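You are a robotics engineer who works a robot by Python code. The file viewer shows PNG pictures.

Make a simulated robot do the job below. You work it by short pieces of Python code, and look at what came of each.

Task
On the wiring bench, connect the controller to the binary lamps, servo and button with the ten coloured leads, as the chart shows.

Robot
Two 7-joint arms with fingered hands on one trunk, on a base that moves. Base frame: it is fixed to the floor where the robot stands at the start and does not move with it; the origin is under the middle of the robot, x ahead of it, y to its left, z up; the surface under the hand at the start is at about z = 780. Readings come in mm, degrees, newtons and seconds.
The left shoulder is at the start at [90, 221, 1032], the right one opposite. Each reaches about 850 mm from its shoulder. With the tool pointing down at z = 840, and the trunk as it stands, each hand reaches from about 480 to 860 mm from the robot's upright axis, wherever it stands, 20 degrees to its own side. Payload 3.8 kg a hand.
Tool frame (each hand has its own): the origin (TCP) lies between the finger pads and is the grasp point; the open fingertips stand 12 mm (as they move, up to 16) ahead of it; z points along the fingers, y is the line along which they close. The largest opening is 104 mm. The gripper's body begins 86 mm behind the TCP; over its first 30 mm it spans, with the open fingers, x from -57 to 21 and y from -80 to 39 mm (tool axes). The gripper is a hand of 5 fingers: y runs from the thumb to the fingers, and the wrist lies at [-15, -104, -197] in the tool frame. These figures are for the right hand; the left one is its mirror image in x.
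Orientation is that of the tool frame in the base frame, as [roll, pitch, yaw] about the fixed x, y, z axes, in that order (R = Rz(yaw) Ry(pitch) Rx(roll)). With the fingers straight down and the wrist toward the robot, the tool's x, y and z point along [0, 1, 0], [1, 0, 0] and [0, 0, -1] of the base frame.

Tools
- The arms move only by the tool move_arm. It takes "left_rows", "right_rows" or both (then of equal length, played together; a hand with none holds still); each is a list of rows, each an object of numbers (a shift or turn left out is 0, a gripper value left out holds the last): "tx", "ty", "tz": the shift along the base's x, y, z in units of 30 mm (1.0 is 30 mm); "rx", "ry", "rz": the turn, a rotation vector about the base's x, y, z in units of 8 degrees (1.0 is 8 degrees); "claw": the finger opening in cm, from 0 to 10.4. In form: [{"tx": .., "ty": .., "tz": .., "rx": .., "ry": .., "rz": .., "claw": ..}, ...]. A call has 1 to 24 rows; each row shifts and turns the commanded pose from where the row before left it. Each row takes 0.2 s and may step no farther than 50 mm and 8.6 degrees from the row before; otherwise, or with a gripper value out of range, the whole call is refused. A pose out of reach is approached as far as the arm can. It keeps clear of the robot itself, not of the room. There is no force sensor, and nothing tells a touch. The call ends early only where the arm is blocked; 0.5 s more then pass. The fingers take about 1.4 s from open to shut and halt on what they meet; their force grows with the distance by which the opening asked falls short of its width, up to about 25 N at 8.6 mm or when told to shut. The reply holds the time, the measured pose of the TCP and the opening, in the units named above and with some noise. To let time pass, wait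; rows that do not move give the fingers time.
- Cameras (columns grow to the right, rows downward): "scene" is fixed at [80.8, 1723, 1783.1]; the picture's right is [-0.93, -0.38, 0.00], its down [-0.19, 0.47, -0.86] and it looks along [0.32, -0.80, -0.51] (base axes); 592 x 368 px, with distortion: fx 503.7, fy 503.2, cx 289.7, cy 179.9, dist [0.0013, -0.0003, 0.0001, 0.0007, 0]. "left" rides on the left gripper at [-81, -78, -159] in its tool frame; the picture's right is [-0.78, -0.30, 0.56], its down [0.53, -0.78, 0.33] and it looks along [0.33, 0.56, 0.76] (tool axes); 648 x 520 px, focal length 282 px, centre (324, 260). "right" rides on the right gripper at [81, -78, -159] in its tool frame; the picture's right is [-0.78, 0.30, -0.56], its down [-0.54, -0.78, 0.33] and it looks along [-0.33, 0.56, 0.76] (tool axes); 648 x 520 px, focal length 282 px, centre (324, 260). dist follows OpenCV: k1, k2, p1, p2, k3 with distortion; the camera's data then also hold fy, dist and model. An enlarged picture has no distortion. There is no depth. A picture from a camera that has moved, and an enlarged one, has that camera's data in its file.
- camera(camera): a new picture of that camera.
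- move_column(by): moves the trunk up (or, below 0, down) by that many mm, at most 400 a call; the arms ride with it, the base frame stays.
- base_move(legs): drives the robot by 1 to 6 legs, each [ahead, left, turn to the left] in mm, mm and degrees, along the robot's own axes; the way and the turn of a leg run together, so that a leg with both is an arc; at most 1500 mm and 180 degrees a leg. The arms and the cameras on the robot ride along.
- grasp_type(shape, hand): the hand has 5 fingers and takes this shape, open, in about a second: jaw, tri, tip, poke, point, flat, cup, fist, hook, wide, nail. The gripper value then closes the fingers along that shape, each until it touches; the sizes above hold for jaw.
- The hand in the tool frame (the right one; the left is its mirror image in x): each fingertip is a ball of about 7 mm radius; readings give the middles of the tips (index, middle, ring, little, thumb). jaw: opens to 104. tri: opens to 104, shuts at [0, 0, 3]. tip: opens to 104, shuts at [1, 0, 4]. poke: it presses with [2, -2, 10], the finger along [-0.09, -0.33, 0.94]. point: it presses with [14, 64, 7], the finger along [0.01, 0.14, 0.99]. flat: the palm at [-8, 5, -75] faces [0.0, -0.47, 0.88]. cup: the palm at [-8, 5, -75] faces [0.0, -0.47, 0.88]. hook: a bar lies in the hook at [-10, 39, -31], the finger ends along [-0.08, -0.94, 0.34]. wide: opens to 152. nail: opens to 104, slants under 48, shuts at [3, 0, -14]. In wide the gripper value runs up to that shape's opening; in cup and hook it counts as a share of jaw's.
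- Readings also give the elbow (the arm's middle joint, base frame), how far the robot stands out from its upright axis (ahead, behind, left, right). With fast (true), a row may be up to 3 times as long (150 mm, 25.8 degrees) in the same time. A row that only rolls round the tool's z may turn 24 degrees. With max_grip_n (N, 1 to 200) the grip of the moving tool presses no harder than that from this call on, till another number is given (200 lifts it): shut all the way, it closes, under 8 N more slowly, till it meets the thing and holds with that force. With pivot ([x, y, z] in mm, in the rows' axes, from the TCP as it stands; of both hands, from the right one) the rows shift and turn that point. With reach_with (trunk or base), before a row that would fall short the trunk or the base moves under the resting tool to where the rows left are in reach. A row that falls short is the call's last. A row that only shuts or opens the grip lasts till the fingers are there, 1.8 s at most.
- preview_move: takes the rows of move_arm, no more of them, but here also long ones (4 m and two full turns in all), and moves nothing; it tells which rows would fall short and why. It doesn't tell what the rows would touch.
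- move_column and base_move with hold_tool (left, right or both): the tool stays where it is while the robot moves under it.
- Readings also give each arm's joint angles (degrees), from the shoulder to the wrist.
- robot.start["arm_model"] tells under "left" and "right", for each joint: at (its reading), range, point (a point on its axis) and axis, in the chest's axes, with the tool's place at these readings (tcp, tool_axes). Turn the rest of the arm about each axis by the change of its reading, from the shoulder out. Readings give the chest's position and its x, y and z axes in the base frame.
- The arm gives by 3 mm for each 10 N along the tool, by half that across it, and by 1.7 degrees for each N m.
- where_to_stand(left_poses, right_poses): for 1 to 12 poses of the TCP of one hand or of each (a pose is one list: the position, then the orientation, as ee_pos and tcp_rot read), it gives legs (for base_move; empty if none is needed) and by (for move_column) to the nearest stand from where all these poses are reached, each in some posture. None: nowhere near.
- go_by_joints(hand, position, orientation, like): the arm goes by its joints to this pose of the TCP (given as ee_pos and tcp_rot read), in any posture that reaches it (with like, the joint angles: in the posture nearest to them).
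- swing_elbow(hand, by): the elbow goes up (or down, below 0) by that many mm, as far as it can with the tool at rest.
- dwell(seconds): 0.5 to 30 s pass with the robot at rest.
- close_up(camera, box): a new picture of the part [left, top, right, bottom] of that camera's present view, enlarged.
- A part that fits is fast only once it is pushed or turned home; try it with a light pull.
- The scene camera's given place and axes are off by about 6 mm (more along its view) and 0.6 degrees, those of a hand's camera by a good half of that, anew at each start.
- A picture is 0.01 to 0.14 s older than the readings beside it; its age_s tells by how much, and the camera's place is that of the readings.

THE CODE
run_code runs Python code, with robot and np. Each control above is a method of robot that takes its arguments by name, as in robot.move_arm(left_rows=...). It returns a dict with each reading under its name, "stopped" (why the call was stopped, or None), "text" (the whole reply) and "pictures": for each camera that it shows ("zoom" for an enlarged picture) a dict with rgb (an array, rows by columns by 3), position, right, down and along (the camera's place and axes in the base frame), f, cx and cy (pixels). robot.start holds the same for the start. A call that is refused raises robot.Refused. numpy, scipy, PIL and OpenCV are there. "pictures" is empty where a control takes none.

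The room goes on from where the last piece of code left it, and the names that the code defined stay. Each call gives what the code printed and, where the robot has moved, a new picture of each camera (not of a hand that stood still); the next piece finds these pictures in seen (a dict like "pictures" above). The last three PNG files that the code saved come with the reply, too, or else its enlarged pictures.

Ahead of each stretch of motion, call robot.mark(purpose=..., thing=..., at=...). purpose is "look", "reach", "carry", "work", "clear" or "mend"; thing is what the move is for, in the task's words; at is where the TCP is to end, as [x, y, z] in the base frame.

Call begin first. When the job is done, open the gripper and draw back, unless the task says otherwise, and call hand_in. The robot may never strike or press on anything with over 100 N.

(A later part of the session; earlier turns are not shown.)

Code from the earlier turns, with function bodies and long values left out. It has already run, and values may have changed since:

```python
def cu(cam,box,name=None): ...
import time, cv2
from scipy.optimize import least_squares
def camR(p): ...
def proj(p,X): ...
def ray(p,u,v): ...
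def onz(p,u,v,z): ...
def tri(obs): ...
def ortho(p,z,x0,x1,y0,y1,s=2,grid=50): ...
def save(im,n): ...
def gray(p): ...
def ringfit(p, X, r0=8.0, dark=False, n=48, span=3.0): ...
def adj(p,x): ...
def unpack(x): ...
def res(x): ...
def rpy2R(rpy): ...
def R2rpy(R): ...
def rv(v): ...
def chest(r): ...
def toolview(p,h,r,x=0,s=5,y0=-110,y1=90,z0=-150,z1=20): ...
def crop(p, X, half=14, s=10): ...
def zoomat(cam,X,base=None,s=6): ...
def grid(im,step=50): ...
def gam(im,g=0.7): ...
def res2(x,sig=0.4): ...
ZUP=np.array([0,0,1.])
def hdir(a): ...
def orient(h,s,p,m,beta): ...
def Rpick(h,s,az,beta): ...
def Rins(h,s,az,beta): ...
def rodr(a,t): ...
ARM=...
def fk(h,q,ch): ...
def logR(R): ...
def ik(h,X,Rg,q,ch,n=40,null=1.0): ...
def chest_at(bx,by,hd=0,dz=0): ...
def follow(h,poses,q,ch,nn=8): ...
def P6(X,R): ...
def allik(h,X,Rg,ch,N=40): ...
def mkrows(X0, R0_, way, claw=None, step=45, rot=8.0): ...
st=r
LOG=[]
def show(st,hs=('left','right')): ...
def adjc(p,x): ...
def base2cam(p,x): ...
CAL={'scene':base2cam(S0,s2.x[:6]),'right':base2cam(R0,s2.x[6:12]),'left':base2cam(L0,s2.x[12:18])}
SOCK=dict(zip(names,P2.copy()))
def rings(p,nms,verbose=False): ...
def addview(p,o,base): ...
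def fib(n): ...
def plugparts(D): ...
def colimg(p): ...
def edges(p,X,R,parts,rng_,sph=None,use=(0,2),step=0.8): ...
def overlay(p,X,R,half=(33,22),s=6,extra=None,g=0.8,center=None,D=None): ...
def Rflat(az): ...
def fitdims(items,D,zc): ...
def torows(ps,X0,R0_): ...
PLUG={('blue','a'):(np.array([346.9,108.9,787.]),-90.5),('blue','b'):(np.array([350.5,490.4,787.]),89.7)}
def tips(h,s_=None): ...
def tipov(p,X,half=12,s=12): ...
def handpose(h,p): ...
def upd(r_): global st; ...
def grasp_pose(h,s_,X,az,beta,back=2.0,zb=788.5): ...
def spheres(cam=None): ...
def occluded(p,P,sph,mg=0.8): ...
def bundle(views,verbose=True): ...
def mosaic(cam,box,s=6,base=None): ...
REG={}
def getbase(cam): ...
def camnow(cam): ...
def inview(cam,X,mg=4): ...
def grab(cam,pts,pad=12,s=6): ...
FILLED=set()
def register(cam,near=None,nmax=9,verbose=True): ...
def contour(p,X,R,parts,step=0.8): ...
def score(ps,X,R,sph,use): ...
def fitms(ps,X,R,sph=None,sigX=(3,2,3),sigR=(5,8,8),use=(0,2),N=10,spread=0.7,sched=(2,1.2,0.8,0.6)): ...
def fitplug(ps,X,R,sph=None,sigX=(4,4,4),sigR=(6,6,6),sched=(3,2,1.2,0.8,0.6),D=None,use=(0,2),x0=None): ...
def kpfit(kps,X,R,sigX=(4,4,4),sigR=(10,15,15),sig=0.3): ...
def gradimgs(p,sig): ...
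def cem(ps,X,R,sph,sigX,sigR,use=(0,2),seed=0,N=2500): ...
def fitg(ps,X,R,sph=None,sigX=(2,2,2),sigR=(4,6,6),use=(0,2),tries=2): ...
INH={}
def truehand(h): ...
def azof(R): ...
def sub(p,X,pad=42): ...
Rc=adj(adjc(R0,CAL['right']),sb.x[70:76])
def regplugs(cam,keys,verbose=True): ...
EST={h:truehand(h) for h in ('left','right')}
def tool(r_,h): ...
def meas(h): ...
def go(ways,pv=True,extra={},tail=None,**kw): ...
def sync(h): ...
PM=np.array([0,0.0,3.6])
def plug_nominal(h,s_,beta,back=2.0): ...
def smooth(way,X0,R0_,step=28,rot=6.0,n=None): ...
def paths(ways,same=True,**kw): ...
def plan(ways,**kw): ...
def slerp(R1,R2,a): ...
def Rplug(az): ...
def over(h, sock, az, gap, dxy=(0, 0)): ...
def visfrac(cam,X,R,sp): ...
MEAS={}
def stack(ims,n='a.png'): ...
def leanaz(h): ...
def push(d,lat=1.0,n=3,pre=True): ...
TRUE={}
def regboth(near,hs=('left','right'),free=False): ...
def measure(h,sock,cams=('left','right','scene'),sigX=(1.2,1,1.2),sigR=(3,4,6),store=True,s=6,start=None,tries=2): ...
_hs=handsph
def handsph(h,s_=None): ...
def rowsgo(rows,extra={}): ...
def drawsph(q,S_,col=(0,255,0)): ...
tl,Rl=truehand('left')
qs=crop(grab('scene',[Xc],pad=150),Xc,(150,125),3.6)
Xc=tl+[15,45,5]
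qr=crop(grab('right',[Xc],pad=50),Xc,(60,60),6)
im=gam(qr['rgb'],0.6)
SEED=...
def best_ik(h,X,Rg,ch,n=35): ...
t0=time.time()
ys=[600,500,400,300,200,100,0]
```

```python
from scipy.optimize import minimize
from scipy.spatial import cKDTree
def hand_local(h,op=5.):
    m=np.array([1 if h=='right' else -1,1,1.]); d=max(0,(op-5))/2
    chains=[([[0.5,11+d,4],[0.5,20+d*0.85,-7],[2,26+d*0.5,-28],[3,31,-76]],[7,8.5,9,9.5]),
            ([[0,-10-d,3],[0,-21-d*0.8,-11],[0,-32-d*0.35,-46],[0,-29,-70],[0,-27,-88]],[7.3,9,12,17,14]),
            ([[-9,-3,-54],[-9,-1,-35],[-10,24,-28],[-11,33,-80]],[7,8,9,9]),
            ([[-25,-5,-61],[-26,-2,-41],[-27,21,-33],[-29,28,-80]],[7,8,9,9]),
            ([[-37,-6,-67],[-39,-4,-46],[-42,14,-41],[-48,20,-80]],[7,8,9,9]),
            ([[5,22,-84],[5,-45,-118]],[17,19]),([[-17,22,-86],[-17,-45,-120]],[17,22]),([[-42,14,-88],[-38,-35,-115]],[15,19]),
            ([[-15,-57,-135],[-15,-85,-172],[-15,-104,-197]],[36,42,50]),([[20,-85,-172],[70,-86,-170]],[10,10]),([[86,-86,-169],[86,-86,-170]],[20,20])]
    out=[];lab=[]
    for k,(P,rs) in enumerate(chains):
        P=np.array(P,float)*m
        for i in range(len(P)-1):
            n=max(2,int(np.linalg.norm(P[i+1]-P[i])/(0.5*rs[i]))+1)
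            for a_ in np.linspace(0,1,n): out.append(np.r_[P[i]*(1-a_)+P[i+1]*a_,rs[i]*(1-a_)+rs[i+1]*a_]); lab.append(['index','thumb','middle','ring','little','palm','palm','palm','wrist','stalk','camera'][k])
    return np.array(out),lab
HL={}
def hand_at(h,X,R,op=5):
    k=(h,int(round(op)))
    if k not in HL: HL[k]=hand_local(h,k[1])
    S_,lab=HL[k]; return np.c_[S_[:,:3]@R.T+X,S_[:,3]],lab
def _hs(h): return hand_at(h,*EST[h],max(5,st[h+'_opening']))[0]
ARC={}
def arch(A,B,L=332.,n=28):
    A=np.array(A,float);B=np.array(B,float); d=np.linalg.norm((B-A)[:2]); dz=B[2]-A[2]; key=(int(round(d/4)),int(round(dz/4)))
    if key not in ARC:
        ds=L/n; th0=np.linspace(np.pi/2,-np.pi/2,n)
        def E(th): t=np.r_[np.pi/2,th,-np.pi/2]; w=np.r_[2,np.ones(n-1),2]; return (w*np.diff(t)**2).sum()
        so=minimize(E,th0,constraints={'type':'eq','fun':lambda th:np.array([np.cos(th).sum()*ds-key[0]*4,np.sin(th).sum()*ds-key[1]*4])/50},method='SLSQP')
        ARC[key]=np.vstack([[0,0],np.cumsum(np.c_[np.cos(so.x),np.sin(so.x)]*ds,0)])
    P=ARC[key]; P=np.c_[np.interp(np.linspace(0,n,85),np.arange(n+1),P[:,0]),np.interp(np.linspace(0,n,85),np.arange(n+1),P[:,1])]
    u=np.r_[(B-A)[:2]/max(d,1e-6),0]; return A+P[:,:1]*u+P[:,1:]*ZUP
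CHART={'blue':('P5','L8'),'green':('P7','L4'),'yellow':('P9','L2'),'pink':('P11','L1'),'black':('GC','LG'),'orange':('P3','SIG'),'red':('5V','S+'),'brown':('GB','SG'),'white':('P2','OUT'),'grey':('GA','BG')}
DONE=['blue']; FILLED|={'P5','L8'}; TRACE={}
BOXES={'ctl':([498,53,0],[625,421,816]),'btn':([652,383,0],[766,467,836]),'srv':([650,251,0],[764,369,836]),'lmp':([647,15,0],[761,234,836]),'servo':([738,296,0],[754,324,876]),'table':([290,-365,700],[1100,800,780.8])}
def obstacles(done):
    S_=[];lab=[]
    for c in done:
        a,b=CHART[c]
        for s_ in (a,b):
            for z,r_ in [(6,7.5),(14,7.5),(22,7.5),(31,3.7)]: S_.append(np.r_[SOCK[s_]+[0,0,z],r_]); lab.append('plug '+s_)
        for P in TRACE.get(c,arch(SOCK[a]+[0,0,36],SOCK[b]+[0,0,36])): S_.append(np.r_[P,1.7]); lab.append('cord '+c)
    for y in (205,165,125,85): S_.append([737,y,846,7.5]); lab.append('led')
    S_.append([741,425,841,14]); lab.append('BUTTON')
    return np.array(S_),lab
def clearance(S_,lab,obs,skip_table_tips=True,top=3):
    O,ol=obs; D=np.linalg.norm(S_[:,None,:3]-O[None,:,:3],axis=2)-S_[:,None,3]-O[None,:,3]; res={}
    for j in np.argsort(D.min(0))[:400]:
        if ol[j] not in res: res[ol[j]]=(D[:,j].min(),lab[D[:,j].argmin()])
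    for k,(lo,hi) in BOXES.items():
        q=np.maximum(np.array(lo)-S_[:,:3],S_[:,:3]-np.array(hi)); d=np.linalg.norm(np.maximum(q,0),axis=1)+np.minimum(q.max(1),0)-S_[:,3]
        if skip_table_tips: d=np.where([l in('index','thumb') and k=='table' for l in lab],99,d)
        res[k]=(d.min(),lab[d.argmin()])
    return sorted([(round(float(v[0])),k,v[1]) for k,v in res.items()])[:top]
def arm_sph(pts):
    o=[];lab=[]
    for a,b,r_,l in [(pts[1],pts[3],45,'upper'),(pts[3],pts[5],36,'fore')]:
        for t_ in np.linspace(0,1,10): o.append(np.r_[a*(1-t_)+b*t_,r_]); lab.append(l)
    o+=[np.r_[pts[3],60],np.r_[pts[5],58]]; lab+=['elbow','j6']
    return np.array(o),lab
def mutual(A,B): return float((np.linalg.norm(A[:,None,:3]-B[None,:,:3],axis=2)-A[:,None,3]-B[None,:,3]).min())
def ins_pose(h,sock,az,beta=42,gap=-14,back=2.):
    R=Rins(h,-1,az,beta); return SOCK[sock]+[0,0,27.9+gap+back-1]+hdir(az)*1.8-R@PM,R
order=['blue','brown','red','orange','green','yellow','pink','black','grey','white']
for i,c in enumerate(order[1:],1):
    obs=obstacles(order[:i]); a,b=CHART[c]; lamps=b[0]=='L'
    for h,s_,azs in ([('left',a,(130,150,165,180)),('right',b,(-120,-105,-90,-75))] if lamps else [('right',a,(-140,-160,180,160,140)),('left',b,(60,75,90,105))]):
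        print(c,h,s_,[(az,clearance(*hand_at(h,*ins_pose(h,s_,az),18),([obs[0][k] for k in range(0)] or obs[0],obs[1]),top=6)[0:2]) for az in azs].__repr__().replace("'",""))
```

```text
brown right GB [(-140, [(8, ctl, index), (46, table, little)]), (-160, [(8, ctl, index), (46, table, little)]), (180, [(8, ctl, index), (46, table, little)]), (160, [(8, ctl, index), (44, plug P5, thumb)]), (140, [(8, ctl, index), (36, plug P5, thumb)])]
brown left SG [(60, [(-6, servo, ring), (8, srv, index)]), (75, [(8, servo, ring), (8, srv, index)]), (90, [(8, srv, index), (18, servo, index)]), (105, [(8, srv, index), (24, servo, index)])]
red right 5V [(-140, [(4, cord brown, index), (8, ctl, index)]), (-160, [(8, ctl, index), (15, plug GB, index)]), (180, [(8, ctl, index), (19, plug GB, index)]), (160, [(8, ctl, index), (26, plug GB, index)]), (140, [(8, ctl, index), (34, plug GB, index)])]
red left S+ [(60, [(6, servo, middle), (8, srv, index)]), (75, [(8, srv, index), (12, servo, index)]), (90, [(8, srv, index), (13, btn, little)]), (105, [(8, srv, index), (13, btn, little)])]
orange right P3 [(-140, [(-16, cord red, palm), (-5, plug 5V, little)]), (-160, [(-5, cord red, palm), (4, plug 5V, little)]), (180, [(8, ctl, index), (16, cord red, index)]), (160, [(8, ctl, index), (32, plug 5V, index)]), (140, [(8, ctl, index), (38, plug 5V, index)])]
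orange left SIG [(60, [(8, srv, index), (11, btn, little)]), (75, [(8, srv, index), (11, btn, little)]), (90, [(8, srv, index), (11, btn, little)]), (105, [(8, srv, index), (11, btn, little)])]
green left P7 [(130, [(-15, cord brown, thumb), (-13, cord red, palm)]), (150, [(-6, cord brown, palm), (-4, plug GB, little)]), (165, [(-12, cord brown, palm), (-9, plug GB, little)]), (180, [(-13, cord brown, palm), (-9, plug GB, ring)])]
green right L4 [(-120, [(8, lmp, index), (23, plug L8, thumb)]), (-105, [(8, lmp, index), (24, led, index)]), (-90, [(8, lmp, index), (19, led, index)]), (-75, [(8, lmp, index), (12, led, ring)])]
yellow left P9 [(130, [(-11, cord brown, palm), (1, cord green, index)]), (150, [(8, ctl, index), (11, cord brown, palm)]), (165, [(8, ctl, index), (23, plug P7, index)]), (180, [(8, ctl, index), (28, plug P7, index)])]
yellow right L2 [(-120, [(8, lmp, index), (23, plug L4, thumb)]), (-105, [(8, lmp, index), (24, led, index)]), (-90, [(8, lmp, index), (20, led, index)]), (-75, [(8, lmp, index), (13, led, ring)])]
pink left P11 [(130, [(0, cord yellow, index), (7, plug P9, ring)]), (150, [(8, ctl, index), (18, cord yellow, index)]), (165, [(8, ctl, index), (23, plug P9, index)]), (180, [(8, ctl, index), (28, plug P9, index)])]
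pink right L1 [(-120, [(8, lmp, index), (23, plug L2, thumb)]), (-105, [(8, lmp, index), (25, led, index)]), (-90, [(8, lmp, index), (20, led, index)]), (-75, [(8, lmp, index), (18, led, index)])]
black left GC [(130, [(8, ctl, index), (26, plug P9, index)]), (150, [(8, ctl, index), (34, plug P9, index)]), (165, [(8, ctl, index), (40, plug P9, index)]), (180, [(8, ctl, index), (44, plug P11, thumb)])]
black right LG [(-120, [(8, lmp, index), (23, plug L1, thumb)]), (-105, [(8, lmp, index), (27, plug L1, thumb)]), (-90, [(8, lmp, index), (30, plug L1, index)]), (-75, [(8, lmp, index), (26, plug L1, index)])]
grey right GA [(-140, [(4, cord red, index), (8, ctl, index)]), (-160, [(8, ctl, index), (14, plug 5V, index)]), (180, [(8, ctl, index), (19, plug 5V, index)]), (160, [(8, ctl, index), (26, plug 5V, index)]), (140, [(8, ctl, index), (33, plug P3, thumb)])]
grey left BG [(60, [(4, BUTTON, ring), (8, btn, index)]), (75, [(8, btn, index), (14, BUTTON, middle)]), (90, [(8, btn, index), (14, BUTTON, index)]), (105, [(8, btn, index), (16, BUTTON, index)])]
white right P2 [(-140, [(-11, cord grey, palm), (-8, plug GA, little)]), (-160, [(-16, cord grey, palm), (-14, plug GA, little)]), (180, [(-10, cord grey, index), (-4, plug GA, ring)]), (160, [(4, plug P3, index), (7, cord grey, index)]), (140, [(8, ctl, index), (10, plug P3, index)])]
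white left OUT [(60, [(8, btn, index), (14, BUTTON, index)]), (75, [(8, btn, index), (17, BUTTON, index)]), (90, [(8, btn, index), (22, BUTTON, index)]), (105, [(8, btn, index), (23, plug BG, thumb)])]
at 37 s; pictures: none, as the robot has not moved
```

```python
def evalbase(poses,b,obs=None,full=False):
    ch=chest_at(*b); out=[]
    for h,X,Rg in poses:
        s_=best_ik(h,X,Rg,ch,n=30)
        if s_ is None: return (-99,None) if not full else None
        c=99 if obs is None else clearance(*arm_sph(s_[2]),obs,top=1)[0][0]
        out.append((round(s_[1]),c,s_[0].round().astype(int),s_[2][3].round()))
    return out if full else (min(min(o[0],o[1]/1.5) for o in out),[(o[0],o[1]) for o in out])
def searchbase(poses,xs,ys,hs,dzs,obs=None,top=4):
    res=[]
    for dz in dzs:
        r_=[]
        for bx in xs:
            for by in ys:
                for hd in hs:
                    ch=chest_at(bx,by,hd,dz); ok=True
                    for h,X,Rg in poses:
                        w=X+Rg@np.array([-15 if h=='right' else 15,-104,-197]); sh=ch[1]@ARM[h]['p'][1]+ch[0]
                        if not 200<np.linalg.norm(w-sh)<605: ok=False
                    if ok: v,d=evalbase(poses,(bx,by,hd,dz),obs); r_.append((v,(bx,by,hd,dz),d))
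        r_.sort(key=lambda a:-a[0]); res+=r_
        for a in r_[:top]: print('  ',a)
    return res
def gp(h,X,az,beta,back=2.): return (h,*grasp_pose(h,-1,np.array(X,float),az,beta,back=back,zb=788.3))
t0=time.time()
obs=obstacles(['blue'])
print('near'); searchbase([gp('left',*PLUG['green','n'],47)],[-50,30],[50,150,250,350],[0,15,30],[0,100,200],obs,3)
print('near yellow'); searchbase([gp('left',*PLUG['yellow','n'],50)],[-50,30],[-50,50,150,250,350],[0,15,30],[0,100,200],obs,3)
print('far'); searchbase([gp('right',[690,671,787],0,44)],[-50,30],[250,350,450,550],[0,15,30],[0,100,200],obs,3)
print('ins'); searchbase([('left',*ins_pose('left','P7',160,47)),('right',*ins_pose('right','L4',-90,44))],[-50,30],[-50,50,150,250,350],[0,15,30],[0,100,200],obs,3)
print(time.time()-t0)
```

```text
near
   (7, (30, 50, 30, 0), [(7, 107)])
   (4, (-50, 50, 0, 0), [(4, 107)])
   (3, (30, 50, 15, 0), [(3, 107)])
   (14, (-50, 50, 0, 100), [(14, 107)])
   (11, (30, 50, 0, 100), [(11, 107)])
   (11, (30, 50, 15, 100), [(11, 107)])
   (22, (30, 50, 0, 200), [(22, 107)])
   (15, (-50, 150, 0, 200), [(15, 107)])
   (14, (30, 150, 0, 200), [(14, 107)])
near yellow
   (5, (30, -50, 15, 0), [(5, 62)])
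   (2, (30, -50, 0, 0), [(2, 62)])
   (1, (-50, 50, 0, 0), [(1, 62)])
   (11, (30, -50, 0, 100), [(11, 62)])
   (6, (30, 50, 15, 100), [(6, 62)])
   (5, (30, 50, 0, 100), [(5, 62)])
   (13, (30, 50, 0, 200), [(13, 62)])
   (10, (30, 150, 0, 200), [(10, 62)])
   (7, (30, 250, 0, 200), [(7, 62)])
far
   (22, (30, 350, 30, 0), [(22, 87)])
   (21, (30, 450, 15, 0), [(21, 100)])
   (19, (30, 550, 0, 0), [(19, 100)])
   (17, (-50, 350, 30, 100), [(17, 100)])
   (14, (-50, 450, 15, 100), [(14, 100)])
   (14, (30, 250, 30, 100), [(14, 100)])
   (0, (-50, 550, 15, 200), [(0, 100)])
   (-99, (-50, 450, 30, 200), None)
   (-99, (-50, 550, 30, 200), None)
ins
   (10, (-50, 350, 0, 0), [(10, 67), (14, 107)])
   (9, (-50, 250, 15, 0), [(9, 71), (37, 107)])
   (9, (30, -50, 0, 0), [(9, 113), (29, 107)])
   (38, (-50, -50, 15, 100), [(44, 113), (38, 107)])
   (36, (-50, 50, 15, 100), [(36, 113), (41, 107)])
   (31, (-50, 50, 0, 100), [(31, 110), (32, 107)])
   (34, (-50, -50, 15, 200), [(40, 113), (34, 107)])
   (31, (30, 150, 0, 200), [(31, 113), (38, 107)])
   (29, (-50, 50, 15, 200), [(29, 113), (39, 107)])
12.736713886260986
at 37 s; pictures: none, as the robot has not moved
```

```python
def ik(h,X,Rg,q,ch,n=40,null=1.0):
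    q=np.array(q,float); lim=ARM[h]['lim']
    for it in range(n):
        p,R,pts,ax=fk(h,q,ch); e=np.r_[(X-p)/200,logR(Rg@R.T)]
        J=np.vstack([np.cross(ax,p-pts).T/200,ax.T]); Ji=J.T@np.linalg.inv(J@J.T+1e-3*np.eye(6))
        a=np.exp(-(q-lim[:,0])/9); b=np.exp(-(lim[:,1]-q)/9); g=(a-b)/(a.sum()+b.sum()+1e-3)
        ez=pts[3][2]
        if ez<1000: g[:3]+=np.cross(ax[:3],pts[3]-pts[:3])[:,2]/300*(1000-ez)/60
        dq=Ji@e+(np.eye(7)-Ji@J)@g*(0.25*null if it<n-5 else 0); m=np.abs(dq).max()
        if m>0.3: dq*=0.3/m
        q=np.clip(q+np.degrees(dq),lim[:,0],lim[:,1])
    p,R,pts,ax=fk(h,q,ch); err=np.linalg.norm(X-p)+200*np.linalg.norm(logR(Rg@R.T))
    return q,err,np.min(np.minimum(q-lim[:,0],lim[:,1]-q)),pts
t0=time.time()
P4=[gp('left',*PLUG['green','n'],47),gp('right',[680,660,787],0,44),('left',*ins_pose('left','P7',155,47)),('right',*ins_pose('right','L4',-90,44))]
res=searchbase(P4,[-30,0,30],[150,200,250,300,350],[0,10,20,30,40],[80,130,180],obs,4)
print(time.time()-t0)
b=max(res,key=lambda a:a[0])[1]
for o in evalbase(P4,b,obs,True): print(o)
# the lift's front at table height, from the start picture
z=cu('scene',[380,170,560,340],'a.png')
```

```text
(6, (30, 350, 10, 80), [(10, 107), (8, 100), (6, 114), (15, 107)])
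   (4, (30, 300, 20, 80), [(10, 107), (15, 100), (4, 114), (26, 107)])
   (2, (0, 300, 20, 80), [(9, 107), (7, 100), (2, 114), (20, 107)])
   (-99, (-30, 300, 30, 80), None)
   (4, (30, 300, 20, 130), [(11, 107), (12, 100), (4, 114), (13, 107)])
   (3, (30, 250, 30, 130), [(11, 107), (19, 100), (3, 114), (35, 107)])
   (-99, (0, 300, 30, 130), None)
   (-99, (0, 350, 20, 130), None)
   (-99, (30, 300, 30, 180), None)
   (-99, (30, 350, 20, 180), None)
7.340978622436523
(10, 107, array([ 118,   27, -134,   95,  101, -105,  124]), array([ 322.,  745., 1148.]))
(8, 100, array([ 104,  -15, -128,   49, -135,   19, -159]), array([ 411.,  292., 1085.]))
(6, 114, array([  78,  -17,  -93,   75,    6, -100,  160]), array([332., 514., 980.]))
(15, 107, array([  70,   77,  -69,   96,  -70,   25, -157]), array([ 282., -112., 1067.]))
at 37 s; pictures: a.png
```

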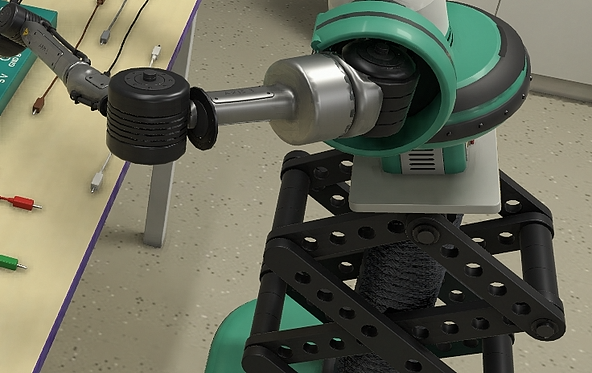

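```python
def check(P,obs,op={'left':24,'right':24},skip=0,held=None,show_=True):
    n=len(next(iter(P.values()))); worst={}; 
    for i in range(skip,n):
        H={}
        for h in ('left','right'):
            X,R=P[h][i][:2] if h in P else EST[h]
            H[h]=hand_at(h,X,R,op[h])
            if h in P:
                for c,k,l in clearance(*H[h],obs,top=3):
                    if (h,k) not in worst or c<worst[h,k][0]: worst[h,k]=(c,l,i)
        m=round(mutual(H['left'][0],H['right'][0]))
        if ('hands','') not in worst or m<worst['hands',''][0]: worst['hands','']=(m,'',i)
        if held:
            E_=[]
            for h in ('left','right'):
                X,R=P[h][i][:2] if h in P else EST[h]; c_=X+R@INH[h][0]; ax=R@INH[h][1][:,2]; E_.append((c_,ax))
                S_=np.array([np.r_[c_+ax*a,r_] for a,r_ in [(-8,7),(8,7),(18,2),(27,2)]])
                for c,k,l in clearance(S_,['plug']*4,obs,top=2):
                    if (h+' plug',k) not in worst or c<worst[h+' plug',k][0]: worst[h+' plug',k]=(c,l,i)
            A,B=[c_-ax*22 for c_,ax in E_]; dd=round(np.linalg.norm(A-B))
            if ('span','') not in worst or 300-dd<worst['span',''][0]: worst['span','']=(300-dd,'',i)
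            if min(-E_[0][1][2],-E_[1][1][2])>0.85 and dd<270:
                Q=arch(A,B)
                for c,k,l in clearance(np.c_[Q,np.full(len(Q),1.7)],['cord']*len(Q),obs,top=2):
                    if ('cord',k) not in worst or c<worst['cord',k][0]: worst['cord',k]=(c,l,i)
    o=sorted(worst.items(),key=lambda a:a[1][0])[:7]
    if show_: print('clear(%d rows):'%n,'; '.join('%s/%s %s %d@%d'%(k[0],v[1],k[1],v[0],v[2]) for k,v in o))
    return o
def release(ways,out=38,op=2.2,**kw):
    # open, slide off along the lean, then on through the given way points
    W={}
    for h,w in ways.items():
        X,R=EST[h]; W[h]=[(X-R[:,2]*out+[0,0,4],R,op,2.6)]+list(w)
    return W
def go_release(W,op=2.2,**kw):
    rows=plan(W,**kw)
    for k in rows: rows[k]=[{'claw':op}]+rows[k]
    assert len(rows[k])<=24,len(rows[k])
    t_=robot.preview_move(**rows)['text']
    if 'short' in t_: print('NOT MOVED:',[l for l in t_.split('\n') if 'short' in l]); return None
    return rowsgo(rows)
Rz=rv([0,0,-15])
W=release({'left':[([385,505,905],slerp(EST['left'][1],Rz@Rpick('left',-1,180,47),0.4))],
           'right':[([590,70,925],EST['right'][1]),([345,45,905],slerp(EST['right'][1],Rz@Rpick('right',-1,0,44),0.3))]})
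check(paths(W,step=32,rot=7),obstacles(['blue']),op={'left':22,'right':22})
robot.mark(purpose='clear',thing='blue lead',at=[345,45,905])
go_release(W,step=32,rot=7)
```

```text
clear(16 rows): left/thumb plug P5 3@0; right/index plug L8 4@0; left/thumb ctl 13@0; left/thumb cord blue 13@1; right/index cord blue 15@0; right/thumb lmp 15@0; right/thumb ctl 85@5
left cmd [385. 505. 905.] meas-cmd [0.5 2.5 0.7] [-0.1  0.5  0. ] open 24.5 q [ 133   74 -102  128   76  -91   87] elb [  91  739 1072]
right cmd [345.  45. 905.] meas-cmd [-0.9 -2.4 -0. ] [-0.4  0.4 -0.3] open 22.8 q [ 120   99  -95  142  -94   45 -150] elb [ -28 -268 1021]
at 43 s; pictures: scene, right, left
```

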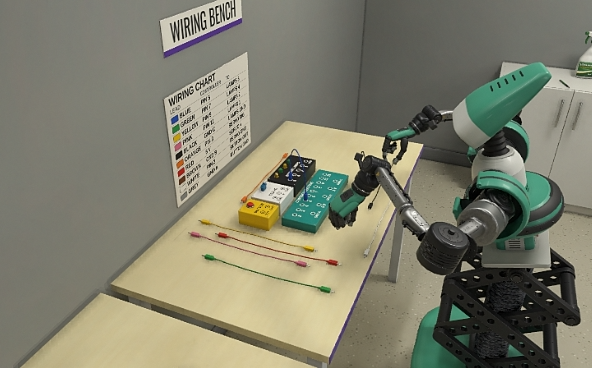

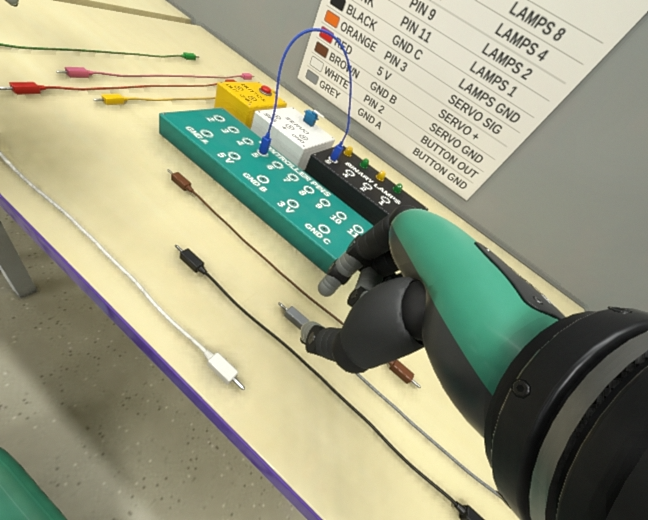

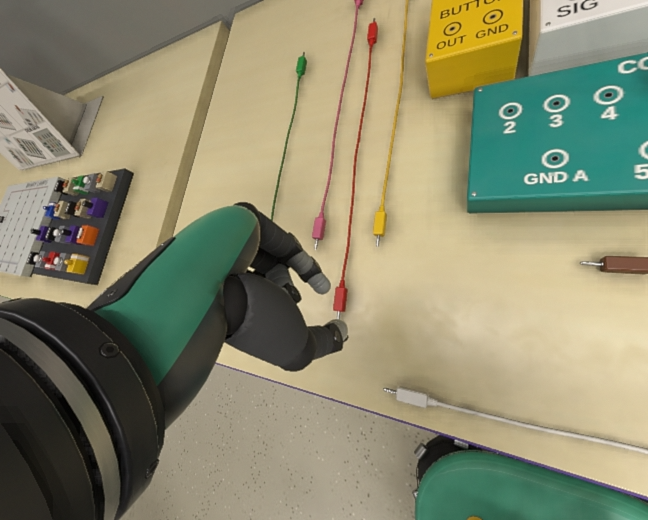

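```python
def resetest():
    for h in ('left','right'): EST[h]=meas(h)
def leg_to(bx,by,hd):
    x,y,a=st['robot x, y, heading']; th=np.radians(hd-a); d=rv([0,0,-(a+(hd-a)/2)])@np.array([bx-x,by-y,0])
    k=1 if abs(th)<1e-4 else (th/2)/np.sin(th/2); return [float(d[0]*k),float(d[1]*k),float(hd-a)]
def base_to(bx,by,hd,**kw):
    upd(robot.base_move(legs=[leg_to(bx,by,hd)],**kw)); old=dict(EST); resetest()
    print('base',st['robot x, y, heading'],'L',EST['left'][0].round(),'R',EST['right'][0].round(),'t',st['clock'])
robot.mark(purpose='reach',thing='green lead, near plug',at=[385,505,1015])
upd(robot.move_column(by=110)); resetest(); show(st); print(st['chest axes'],st['trunk travel left (down, up)'])
```

```text
t 44.8 stopped None base [-100.4, 242.2, -0.2] chest [-89.8, 244.3, 1160.2]
  left [385.9, 506.9, 1013.7] [-171.0, 4.8, 124.3] open 24.5 q [ 80.  66. -58. 120.  63. -99.  81.] elbow [  89.  723. 1126.]
  right [345.9, 44.3, 1013.2] [166.6, -15.1, 113.3] open 22.8 q [  74.   91.  -64.  134.  -96.   41. -149.] elbow [ -29. -269. 1158.]
[[0.9911, -0.0029, -0.1329], [0.0029, 1.0, 0.0], [0.1329, -0.0004, 0.9911]] [-235.0, 221.0]
at 45 s; pictures: scene, right, left
```

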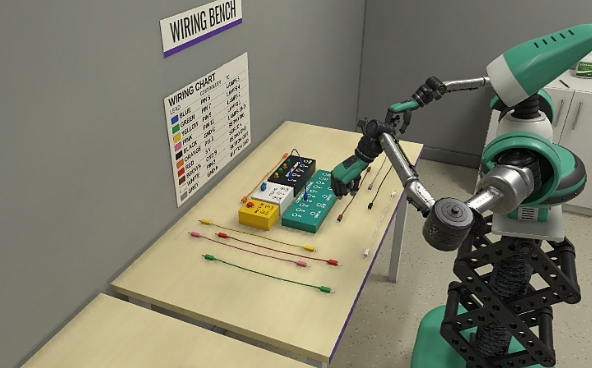

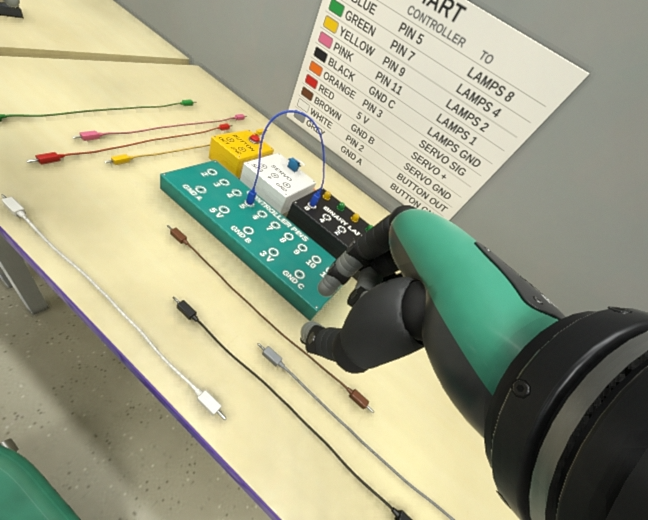

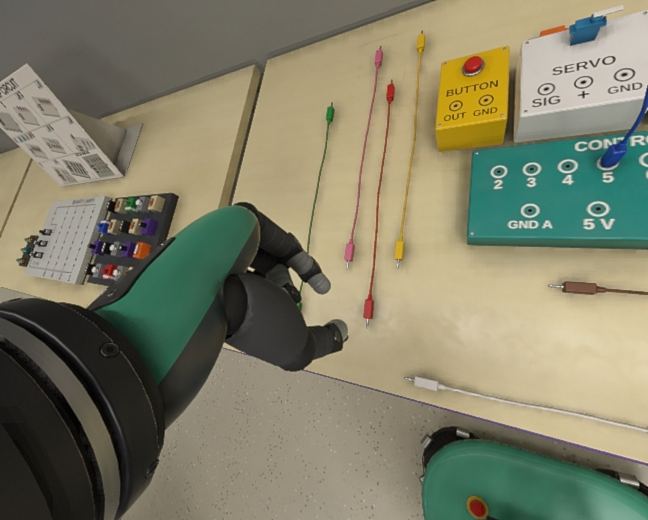

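```python
CH1=chest(st); B1=st['robot x, y, heading']
def chest_at(bx,by,hd=0,dz=110):
    a=dz/110; p=np.array([51.5,0.5,1043.0])*(1-a)+a*np.array([10.6,0.5,1160.2]); R=rv([0,16.4*(1-a)+7.64*a,0]); Rz=rv([0,0,hd])
    return Rz@p+[bx,by,0],Rz@R
zz=adjc(cu('scene',[430,200,592,330]),CAL['scene']); im=gam(zz['rgb'],0.6).copy()
for x in (-200,-100,0,100,200):
    for z in (600,700,800,900):
        u,v=proj(zz,[x-100,242+110,z]); cv2.drawMarker(im,(int(u),int(v)),(255,0,0),cv2.MARKER_CROSS,7,1); cv2.putText(im,'%d,%d'%(x,z),(int(u)+2,int(v)-3),0,0.35,(255,255,0),1)
save(cv2.resize(im,None,fx=1.5,fy=1.5),'a.png')
P4=[gp('left',*PLUG['green','n'],47),gp('right',[680,660,787],0,44)]
res=searchbase(P4,[20,60],[250,300,350,400,450],[0,10,20,30],[110],obs,6)
```

```text
(11, (60, 350, 20, 110), [(11, 107), (12, 100)])
   (11, (60, 400, 10, 110), [(11, 107), (13, 100)])
   (10, (20, 450, 10, 110), [(10, 107), (13, 100)])
   (10, (60, 300, 30, 110), [(10, 107), (12, 100)])
   (10, (60, 450, 0, 110), [(12, 107), (10, 100)])
   (9, (20, 350, 20, 110), [(9, 107), (14, 100)])
at 45 s; pictures: a.png
```

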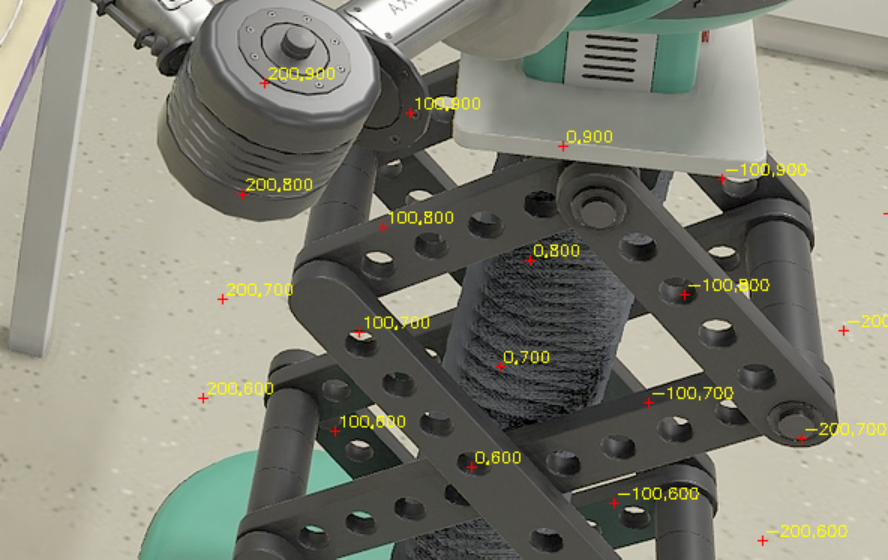

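```python
robot.mark(purpose='reach',thing='green lead, near plug',at=[388,673,840])
base_to(50,410,10)
regboth([590,390,816])
for h in ('left','right'):
    if getbase(h)['done']: EST[h]=truehand(h)
BETA={'left':47,'right':44}
_,Xg,Rg=gp('left',*PLUG['green','n'],47)
ways={'left':[(Xg+[0,0,45],Rg,2.4)]}
check(paths(ways),obstacles(DONE))
print(robot.preview_move(**plan({'left':ways['left']+[(Xg,Rg)]}))['text'].split('\n')[0])
print(best_ik('left',Xg,Rg,chest(st)))
```

```text
base [52.8, 413.5, 9.4] L [ 485.  754. 1014.] R [ 527.  292. 1015.] t 47.1
left no rings
 reg right 12 true-cmd [-0.43  0.33  0.07] [-0.04 -0.05  0.11]
clear(12 rows): left/middle table 73@11; left/camera btn 140@11; left/camera ctl 166@11; hands/  211@11
every row is in reach
(array([ 101.62,   17.14, -132.44,   84.15,  103.5 , -103.84,  126.05]), np.float64(11.1598909322624), array([[  74.45,  568.98, 1153.92],
       [  62.69,  637.07, 1153.88],
       [ 140.57,  676.74, 1159.66],
       [ 333.58,  750.07, 1153.9 ],
       [ 407.82,  702.33, 1089.84],
       [ 512.47,  568.16,  945.51],
       [ 482.56,  601.33,  913.36]]))
at 47 s; pictures: scene, right, left, 539_zoom.png, 540_zoom.png
```

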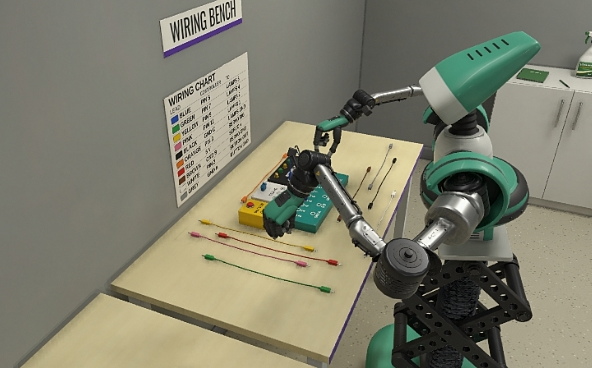

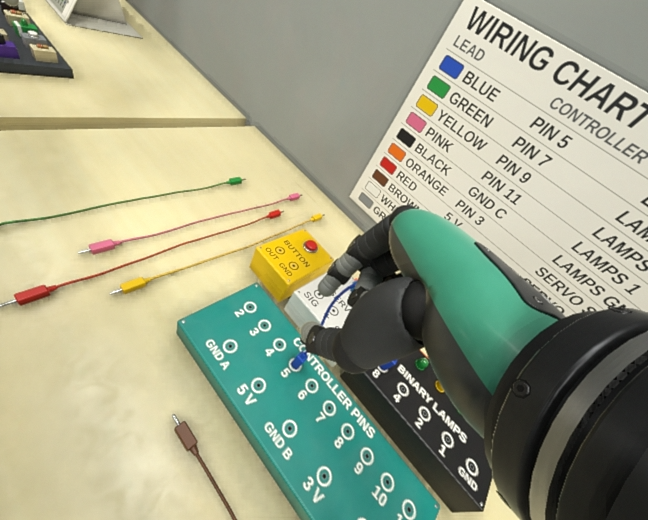

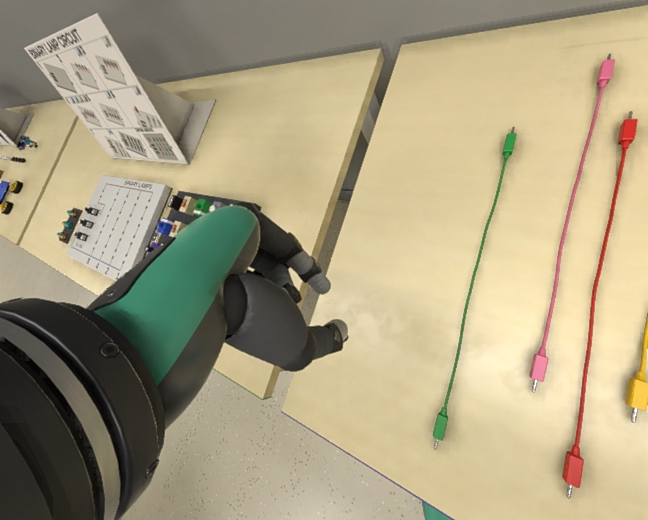

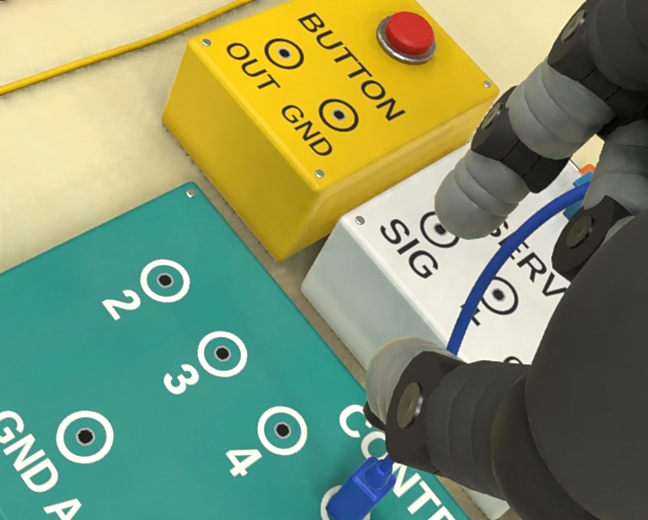

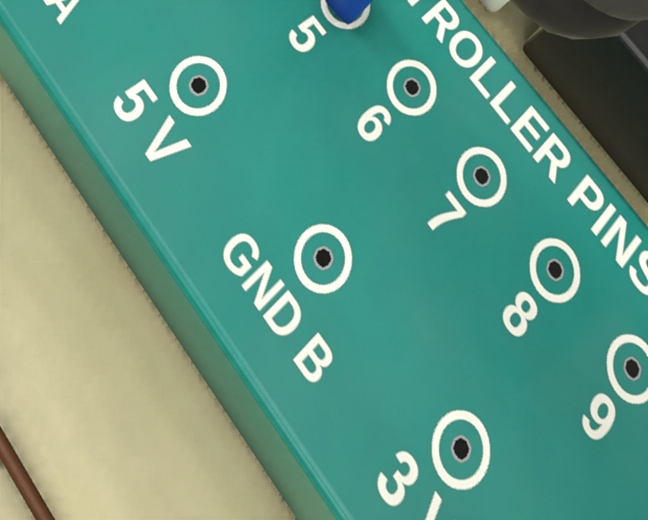

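```python
def blank(): save(np.zeros((8,8,3),np.uint8),'a.png')
def regplugs(cam,keys,verbose=False,setest=False):
    e=getbase(cam); ob=[]; sp=spheres()
    for k in keys:
        X,az=PLUG[k]
        if not inview(cam,X,14)[0] or occluded(camnow(cam),X[None],sp,3)[0]: continue
        p=grab(cam,[X],pad=28); q=sub(p,X,34)
        X1,R1,inf=fitg([q],X,Rflat(az),sp,sigX=(1.3,1.3,1.3),sigR=(0.6,0.4,0.4),tries=1)
        if verbose: print('  ',k,X1-X,inf['score'],inf['mad'])
        if inf['score'][0]>25: ob.append((adjc(p['raw'],CAL[cam]),X,proj(p,X1)))
    if not ob: print('no landmarks'); return
    def f(x): return np.concatenate([(proj(adj(q,x),X)-uv)/q['f']*np.linalg.norm(X-q['position'])/0.15 for q,X,uv in ob]+[x/[1,1,1,.1,.1,.1]])
    so=least_squares(f,np.zeros(6),loss='soft_l1',f_scale=2); e['x']=so.x; e['done']=True
    t,R=truehand(cam); print(' regp',cam,len(ob),'res',np.abs(so.fun[:-6]*0.15).max().round(2),'true-cmd',t-EST[cam][0],np.degrees(logR(R@EST[cam][1].T)))
    if setest: EST[cam]=(t,R)
BACK={'left':2.5,'right':2.5}
def approach_way(h,key,beta,up=38,op=2.4,back=2.5):
    BETA[h]=beta; BACK[h]=back; _,Xg,Rg=gp(h,*PLUG[key],beta,back)
    return [(Xg+[0,0,up],Rg,op),(Xg+[0,0,9],Rg,op,1.8),(Xg+[0,0,1.0],Rg,op,1.8)]
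def pick_look(h,key):
    X,az=PLUG[key]; sp=spheres(); p=sub(grab(h,[X],pad=30),X,40)
    X1,R1,inf=fitg([p],X,Rflat(az),sp,sigX=(1.5,2,1.2),sigR=(2,0.7,1.5))
    t,R=truehand(h); B=t+R@PM; d=R1.T@(B-X1)
    print(h,key,'ball-plug: up %.1f side %.1f back %.1f'%(-d[0],d[1],-d[2]),'sc',inf['score'],'dx',inf['dx'].round(1))
    corr=R1@(np.array([-1.3,0,-BACK[h]])-d)
    ft=np.array(st[h+'_fingertips'])[[0,4]]@R.T+t
    return corr,overlay(p,X1,R1,(32,20),7,extra=ft)
def close_rows(corr):
    return [dict(zip(('tx','ty','tz'),[float(v) for v in corr/30])),{'claw':0.0}]
regplugs('left',[('green','n'),('green','f'),('pink','n'),('red','n'),('red','f')],True,True)
ways={'left':approach_way('left',('green','n'),47)}
robot.mark(purpose='reach',thing='green lead, near plug',at=ways['left'][-1][0].tolist())
if go(ways,step=30,rot=7):
    corr,im=pick_look('left',('green','n')); print(corr); save(im,'a.png')
```

```text
('green', 'n') [ 0.18 -0.86 -1.19] (107, 128) 0.054
   ('green', 'f') [ 4.63 -1.08 -6.72] (99, 130) 0.042
   ('pink', 'n') [ 0.1  -0.43  0.94] (89, 108) 0.019
   ('red', 'n') [ 0.33 -0.37 -0.06] (124, 142) 0.026
   ('red', 'f') [ 0.12 -1.   -0.49] (104, 138) 0.036
 regp left 5 res 0.22 true-cmd [0.39 0.36 0.89] [-0.06  0.09  0.05]
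left cmd [389.5 672.7 791.9] meas-cmd [-1.5 -3.  -1. ] [-0.1  0.1 -0. ] open 26.3 q [  95   21 -123   84   96 -110  128] elb [ 325  766 1127]
left ('green', 'n') ball-plug: up 2.1 side 1.4 back 0.3 sc (81, 101) dx [ 0.4  2.4 -1.6  0.6  0.2  0.1]
[ 2.24  1.35 -0.75]
at 50 s; pictures: scene, left, a.png
```

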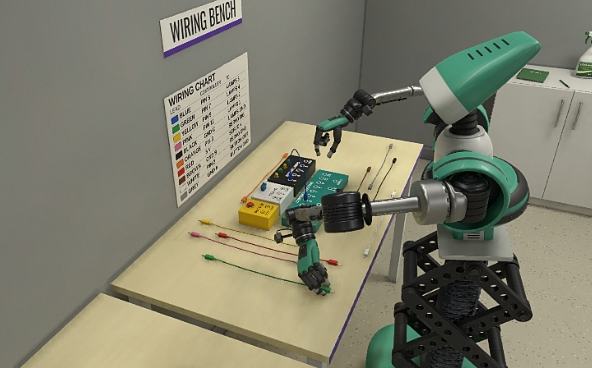

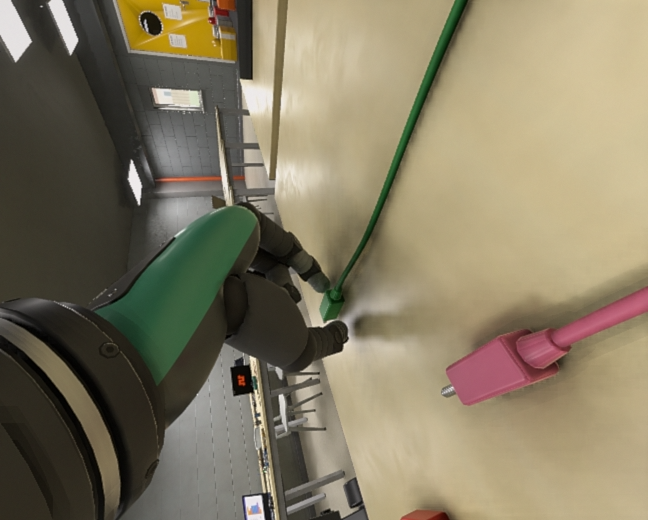

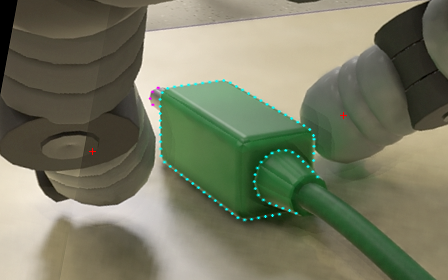

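```python
def body(h,X,R,ch=None):
    s_=best_ik(h,X,R,ch or chest(st))
    if s_ is None: return None,None
    return np.vstack([hand_at(h,X,R,20)[0],arm_sph(s_[2])[0]]),s_
def pair(pl_,pr_,ch=None):
    A,a=body('left',*pl_,ch); B,b=body('right',*pr_,ch)
    if A is None or B is None: print('no ik',A is None,B is None); return
    print('pair: gap',round(mutual(A,B)),'L',a[0].round().astype(int),round(a[1]),'R',b[0].round().astype(int),round(b[1]))
def lift_way(h,corr,X1,R1,up=28):
    X,R=EST[h]; X=X+corr; d=np.array(X1)-X; d[2]=0
    return [(X+[0,0,up]+d*0.08,slerp(R,R1,0.06),None,2.2),(np.array(X1,float),R1)]
def close_and_go(h,corr,way,other=None,**kw):
    X0,R0_=EST[h]; EST[h]=(X0+corr,R0_)
    try:
        ways={h:way}; ways.update(other or {}); check(paths(ways,**kw),obstacles(DONE),op={'left':5,'right':5},skip=1); rows=plan(ways,**kw)
    finally: EST[h]=(X0,R0_)
    for k in rows: rows[k]=(close_rows(corr) if k.startswith(h) else [{'tx':0.0}]*2)+rows[k]
    assert len(rows[k])<=24,len(rows[k])
    t_=robot.preview_move(**rows)['text']
    if 'short' in t_: print('NOT MOVED:',[l for l in t_.split('\n') if 'short' in l]); return None
    INH[h]=plug_nominal(h,-1,BETA[h],BACK[h]-1.0)
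    return rowsgo(rows)
Rh=Rpick('left',-1,165,47+47); Xh=np.array([338,650,885.])
pair((Xh,Rh),gp('right',[675,667,787],3,44)[1:])
robot.mark(purpose='carry',thing='green lead, near plug',at=Xh.tolist())
close_and_go('left',corr,lift_way('left',corr,Xh,Rh),step=20,rot=7); blank()
```

```text
no ik True False
clear(10 rows): left/middle table 48@1; left/camera btn 134@1; left/camera ctl 157@1; hands/  214@2; left/camera cord blue 317@8
left cmd [338. 650. 885.] meas-cmd [ 0.  -0.2 -0.1] [0.2 1.5 0.5] open 7.3 q [ 114   43 -123  143   68 -102  166] elb [ 254  855 1213]
at 53 s; pictures: scene, left, a.png
```

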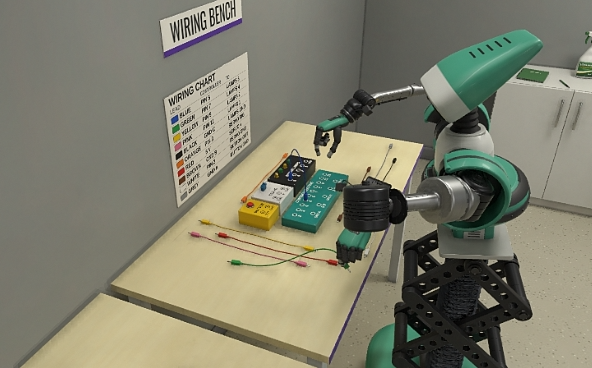

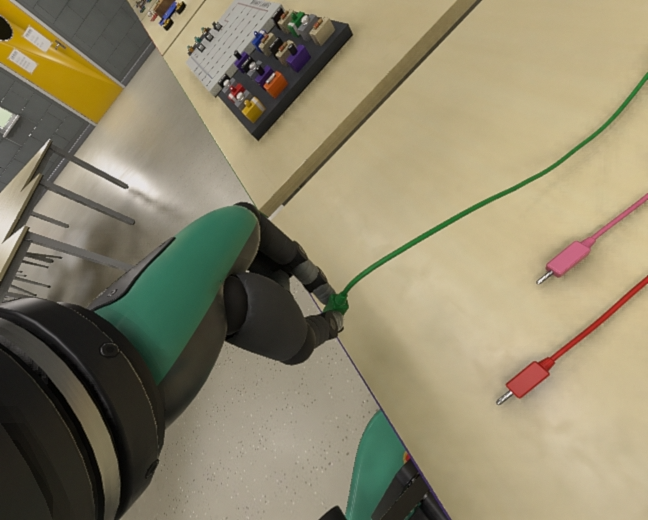

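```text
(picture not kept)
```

```python
def findplug(key,X0,az0,cams,sx=5,saz=8,s=5):
    X0=np.array(X0,float); X0[2]=786.9; sp=spheres()
    cs=[c for c in cams if visfrac(c,X0,Rflat(az0),sp)>0.4]
    ps_=[sub(grab(c,[X0],pad=32+sx),X0,42+sx) for c in cs]
    X,R,inf=fitg(ps_,X0,Rflat(az0),sp,sigX=(0.5,sx,sx),sigR=(saz,1.5,4),tries=3)
    PLUG[key]=(X,azof(R)); print(key,cs,X,round(azof(R),1),'sc',inf['score'],inf['n'],'dx',inf['dx'].round(1))
    return np.hstack([overlay(p,X,R,(32,24),s) for p in ps_])
register('right',near=[590,390,816],nmax=12)
X0=onz(camnow('scene'),235,263,787); print(X0)
save(findplug(('green','f'),X0,3,['scene','right']),'a.png')
ways={'right':[([560,500,1000],slerp(EST['right'][1],Rpick('right',-1,PLUG['green','f'][1],44),0.5))]+approach_way('right',('green','f'),44)}
check(paths(ways,step=32,rot=7),obstacles(DONE))
print(robot.preview_move(**plan(ways,step=32,rot=7))['text'].split('\n')[0])
A,a=body('right',*ways['right'][-1][:2]); print(a[0].round(),a[1],a[2][3])
def bodynow(h): return np.vstack([hand_at(h,*EST[h],20)[0],arm_sph(fk(h,st[h+'_joint angles'],chest(st))[2])[0]])
print(mutual(A,bodynow('left')))
```

```text
reg right 12 [ 0.5   0.21  0.49 -0.02 -0.14 -0.05] rms 0.04
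[678.93 665.28 787.  ]
('green', 'f') ['scene', 'right'] [678.46 662.3  786.67] 9.7 sc (177, 243) [98, 91] dx [ 0.2 -3.  -0.6 -6.7  0.1  0.3]
clear(20 rows): right/middle table 29@19; hands/  43@9; right/little cord blue 68@0; right/wrist btn 104@19; right/camera ctl 109@18; right/thumb plug P5 164@1
every row is in reach
[  91.   -5. -128.   51. -149.    6. -157.] 14.658584710101337 [ 408.18  299.13 1108.83]
108.1394646357
at 53 s; pictures: scene, a.png
```

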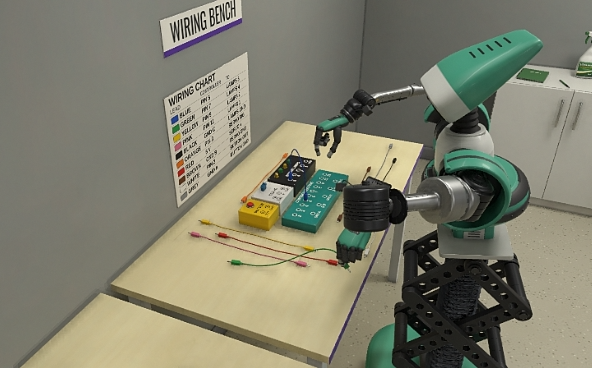

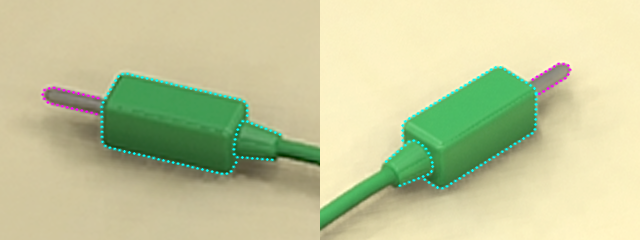

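```python
ways={'right':[([615,470,990],slerp(EST['right'][1],Rpick('right',-1,PLUG['green','f'][1],44),0.45))]+approach_way('right',('green','f'),44)}
o=check(paths(ways,step=32,rot=7),obstacles(DONE))
robot.mark(purpose='reach',thing='green lead, far plug',at=ways['right'][-1][0].tolist())
blank()
if o[0][1][0]>15 and go(ways,step=32,rot=7):
    corr,im=pick_look('right',('green','f')); print(corr); save(im,'a.png')
```

```text
clear(19 rows): right/middle table 29@18; right/little cord blue 63@1; hands/  79@8; right/thumb btn 97@9; right/camera ctl 109@17; right/thumb plug P5 156@1
right cmd [673.4 661.4 791.8] meas-cmd [-1.5 -1.6 -0.7] [0.1 0.1 0.1] open 24.9 q [  88   -3 -122   52 -139    7 -174] elb [ 408  290 1101]
right ('green', 'f') ball-plug: up 2.5 side -1.5 back 4.4 sc (77, 96) dx [-0.   0.4  1.2  0.1  0.1 -0.4]
[ 1.57  1.83 -1.25]
at 58 s; pictures: scene, right, a.png
```

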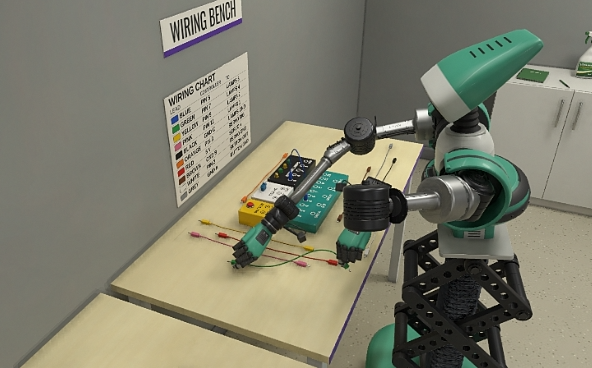

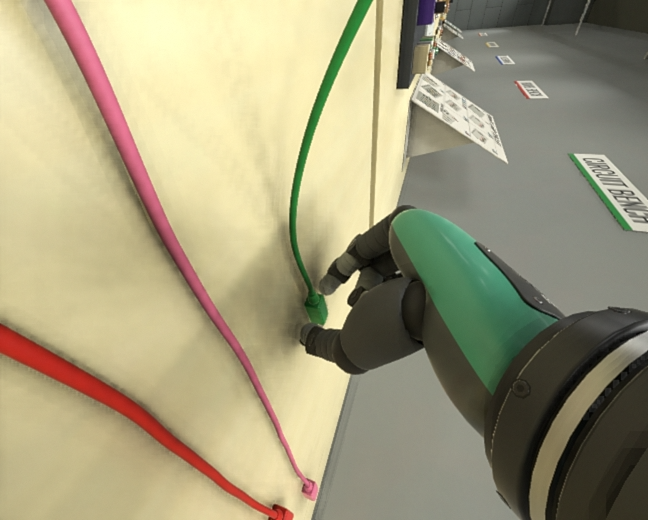

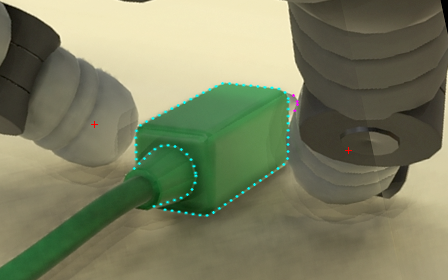

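```python
obs=obstacles(DONE)
PI=[('left',*ins_pose('left','P7',150,47)),('right',*ins_pose('right','L4',-90,44))]
res=searchbase(PI,[0,50],[50,100,150,200,250],[-10,0,10],[110],obs,8)
for az in (130,140,150,160): print(az,clearance(*hand_at('left',*ins_pose('left','P7',az,47),22),obs))
```

```text
(37, (0, 50, 10, 110), [(37, 115), (40, 107)])
   (34, (0, 100, 10, 110), [(34, 115), (45, 107)])
   (32, (0, 50, 0, 110), [(32, 115), (32, 107)])
   (32, (0, 150, 10, 110), [(32, 115), (54, 107)])
   (30, (0, 100, 0, 110), [(30, 115), (41, 107)])
   (29, (0, 200, 10, 110), [(29, 115), (45, 107)])
   (29, (50, 100, 10, 110), [(30, 115), (29, 107)])
   (28, (0, 150, 0, 110), [(28, 115), (42, 107)])
130 [(3, 'cord blue', 'index'), (6, 'ctl', 'little'), (6, 'plug P5', 'ring')]
140 [(6, 'ctl', 'little'), (11, 'cord blue', 'index'), (14, 'plug P5', 'middle')]
150 [(6, 'ctl', 'little'), (18, 'cord blue', 'index'), (18, 'plug P5', 'index')]
160 [(6, 'ctl', 'little'), (21, 'plug P5', 'index'), (24, 'cord blue', 'index')]
at 58 s; pictures: none, as the robot has not moved
```

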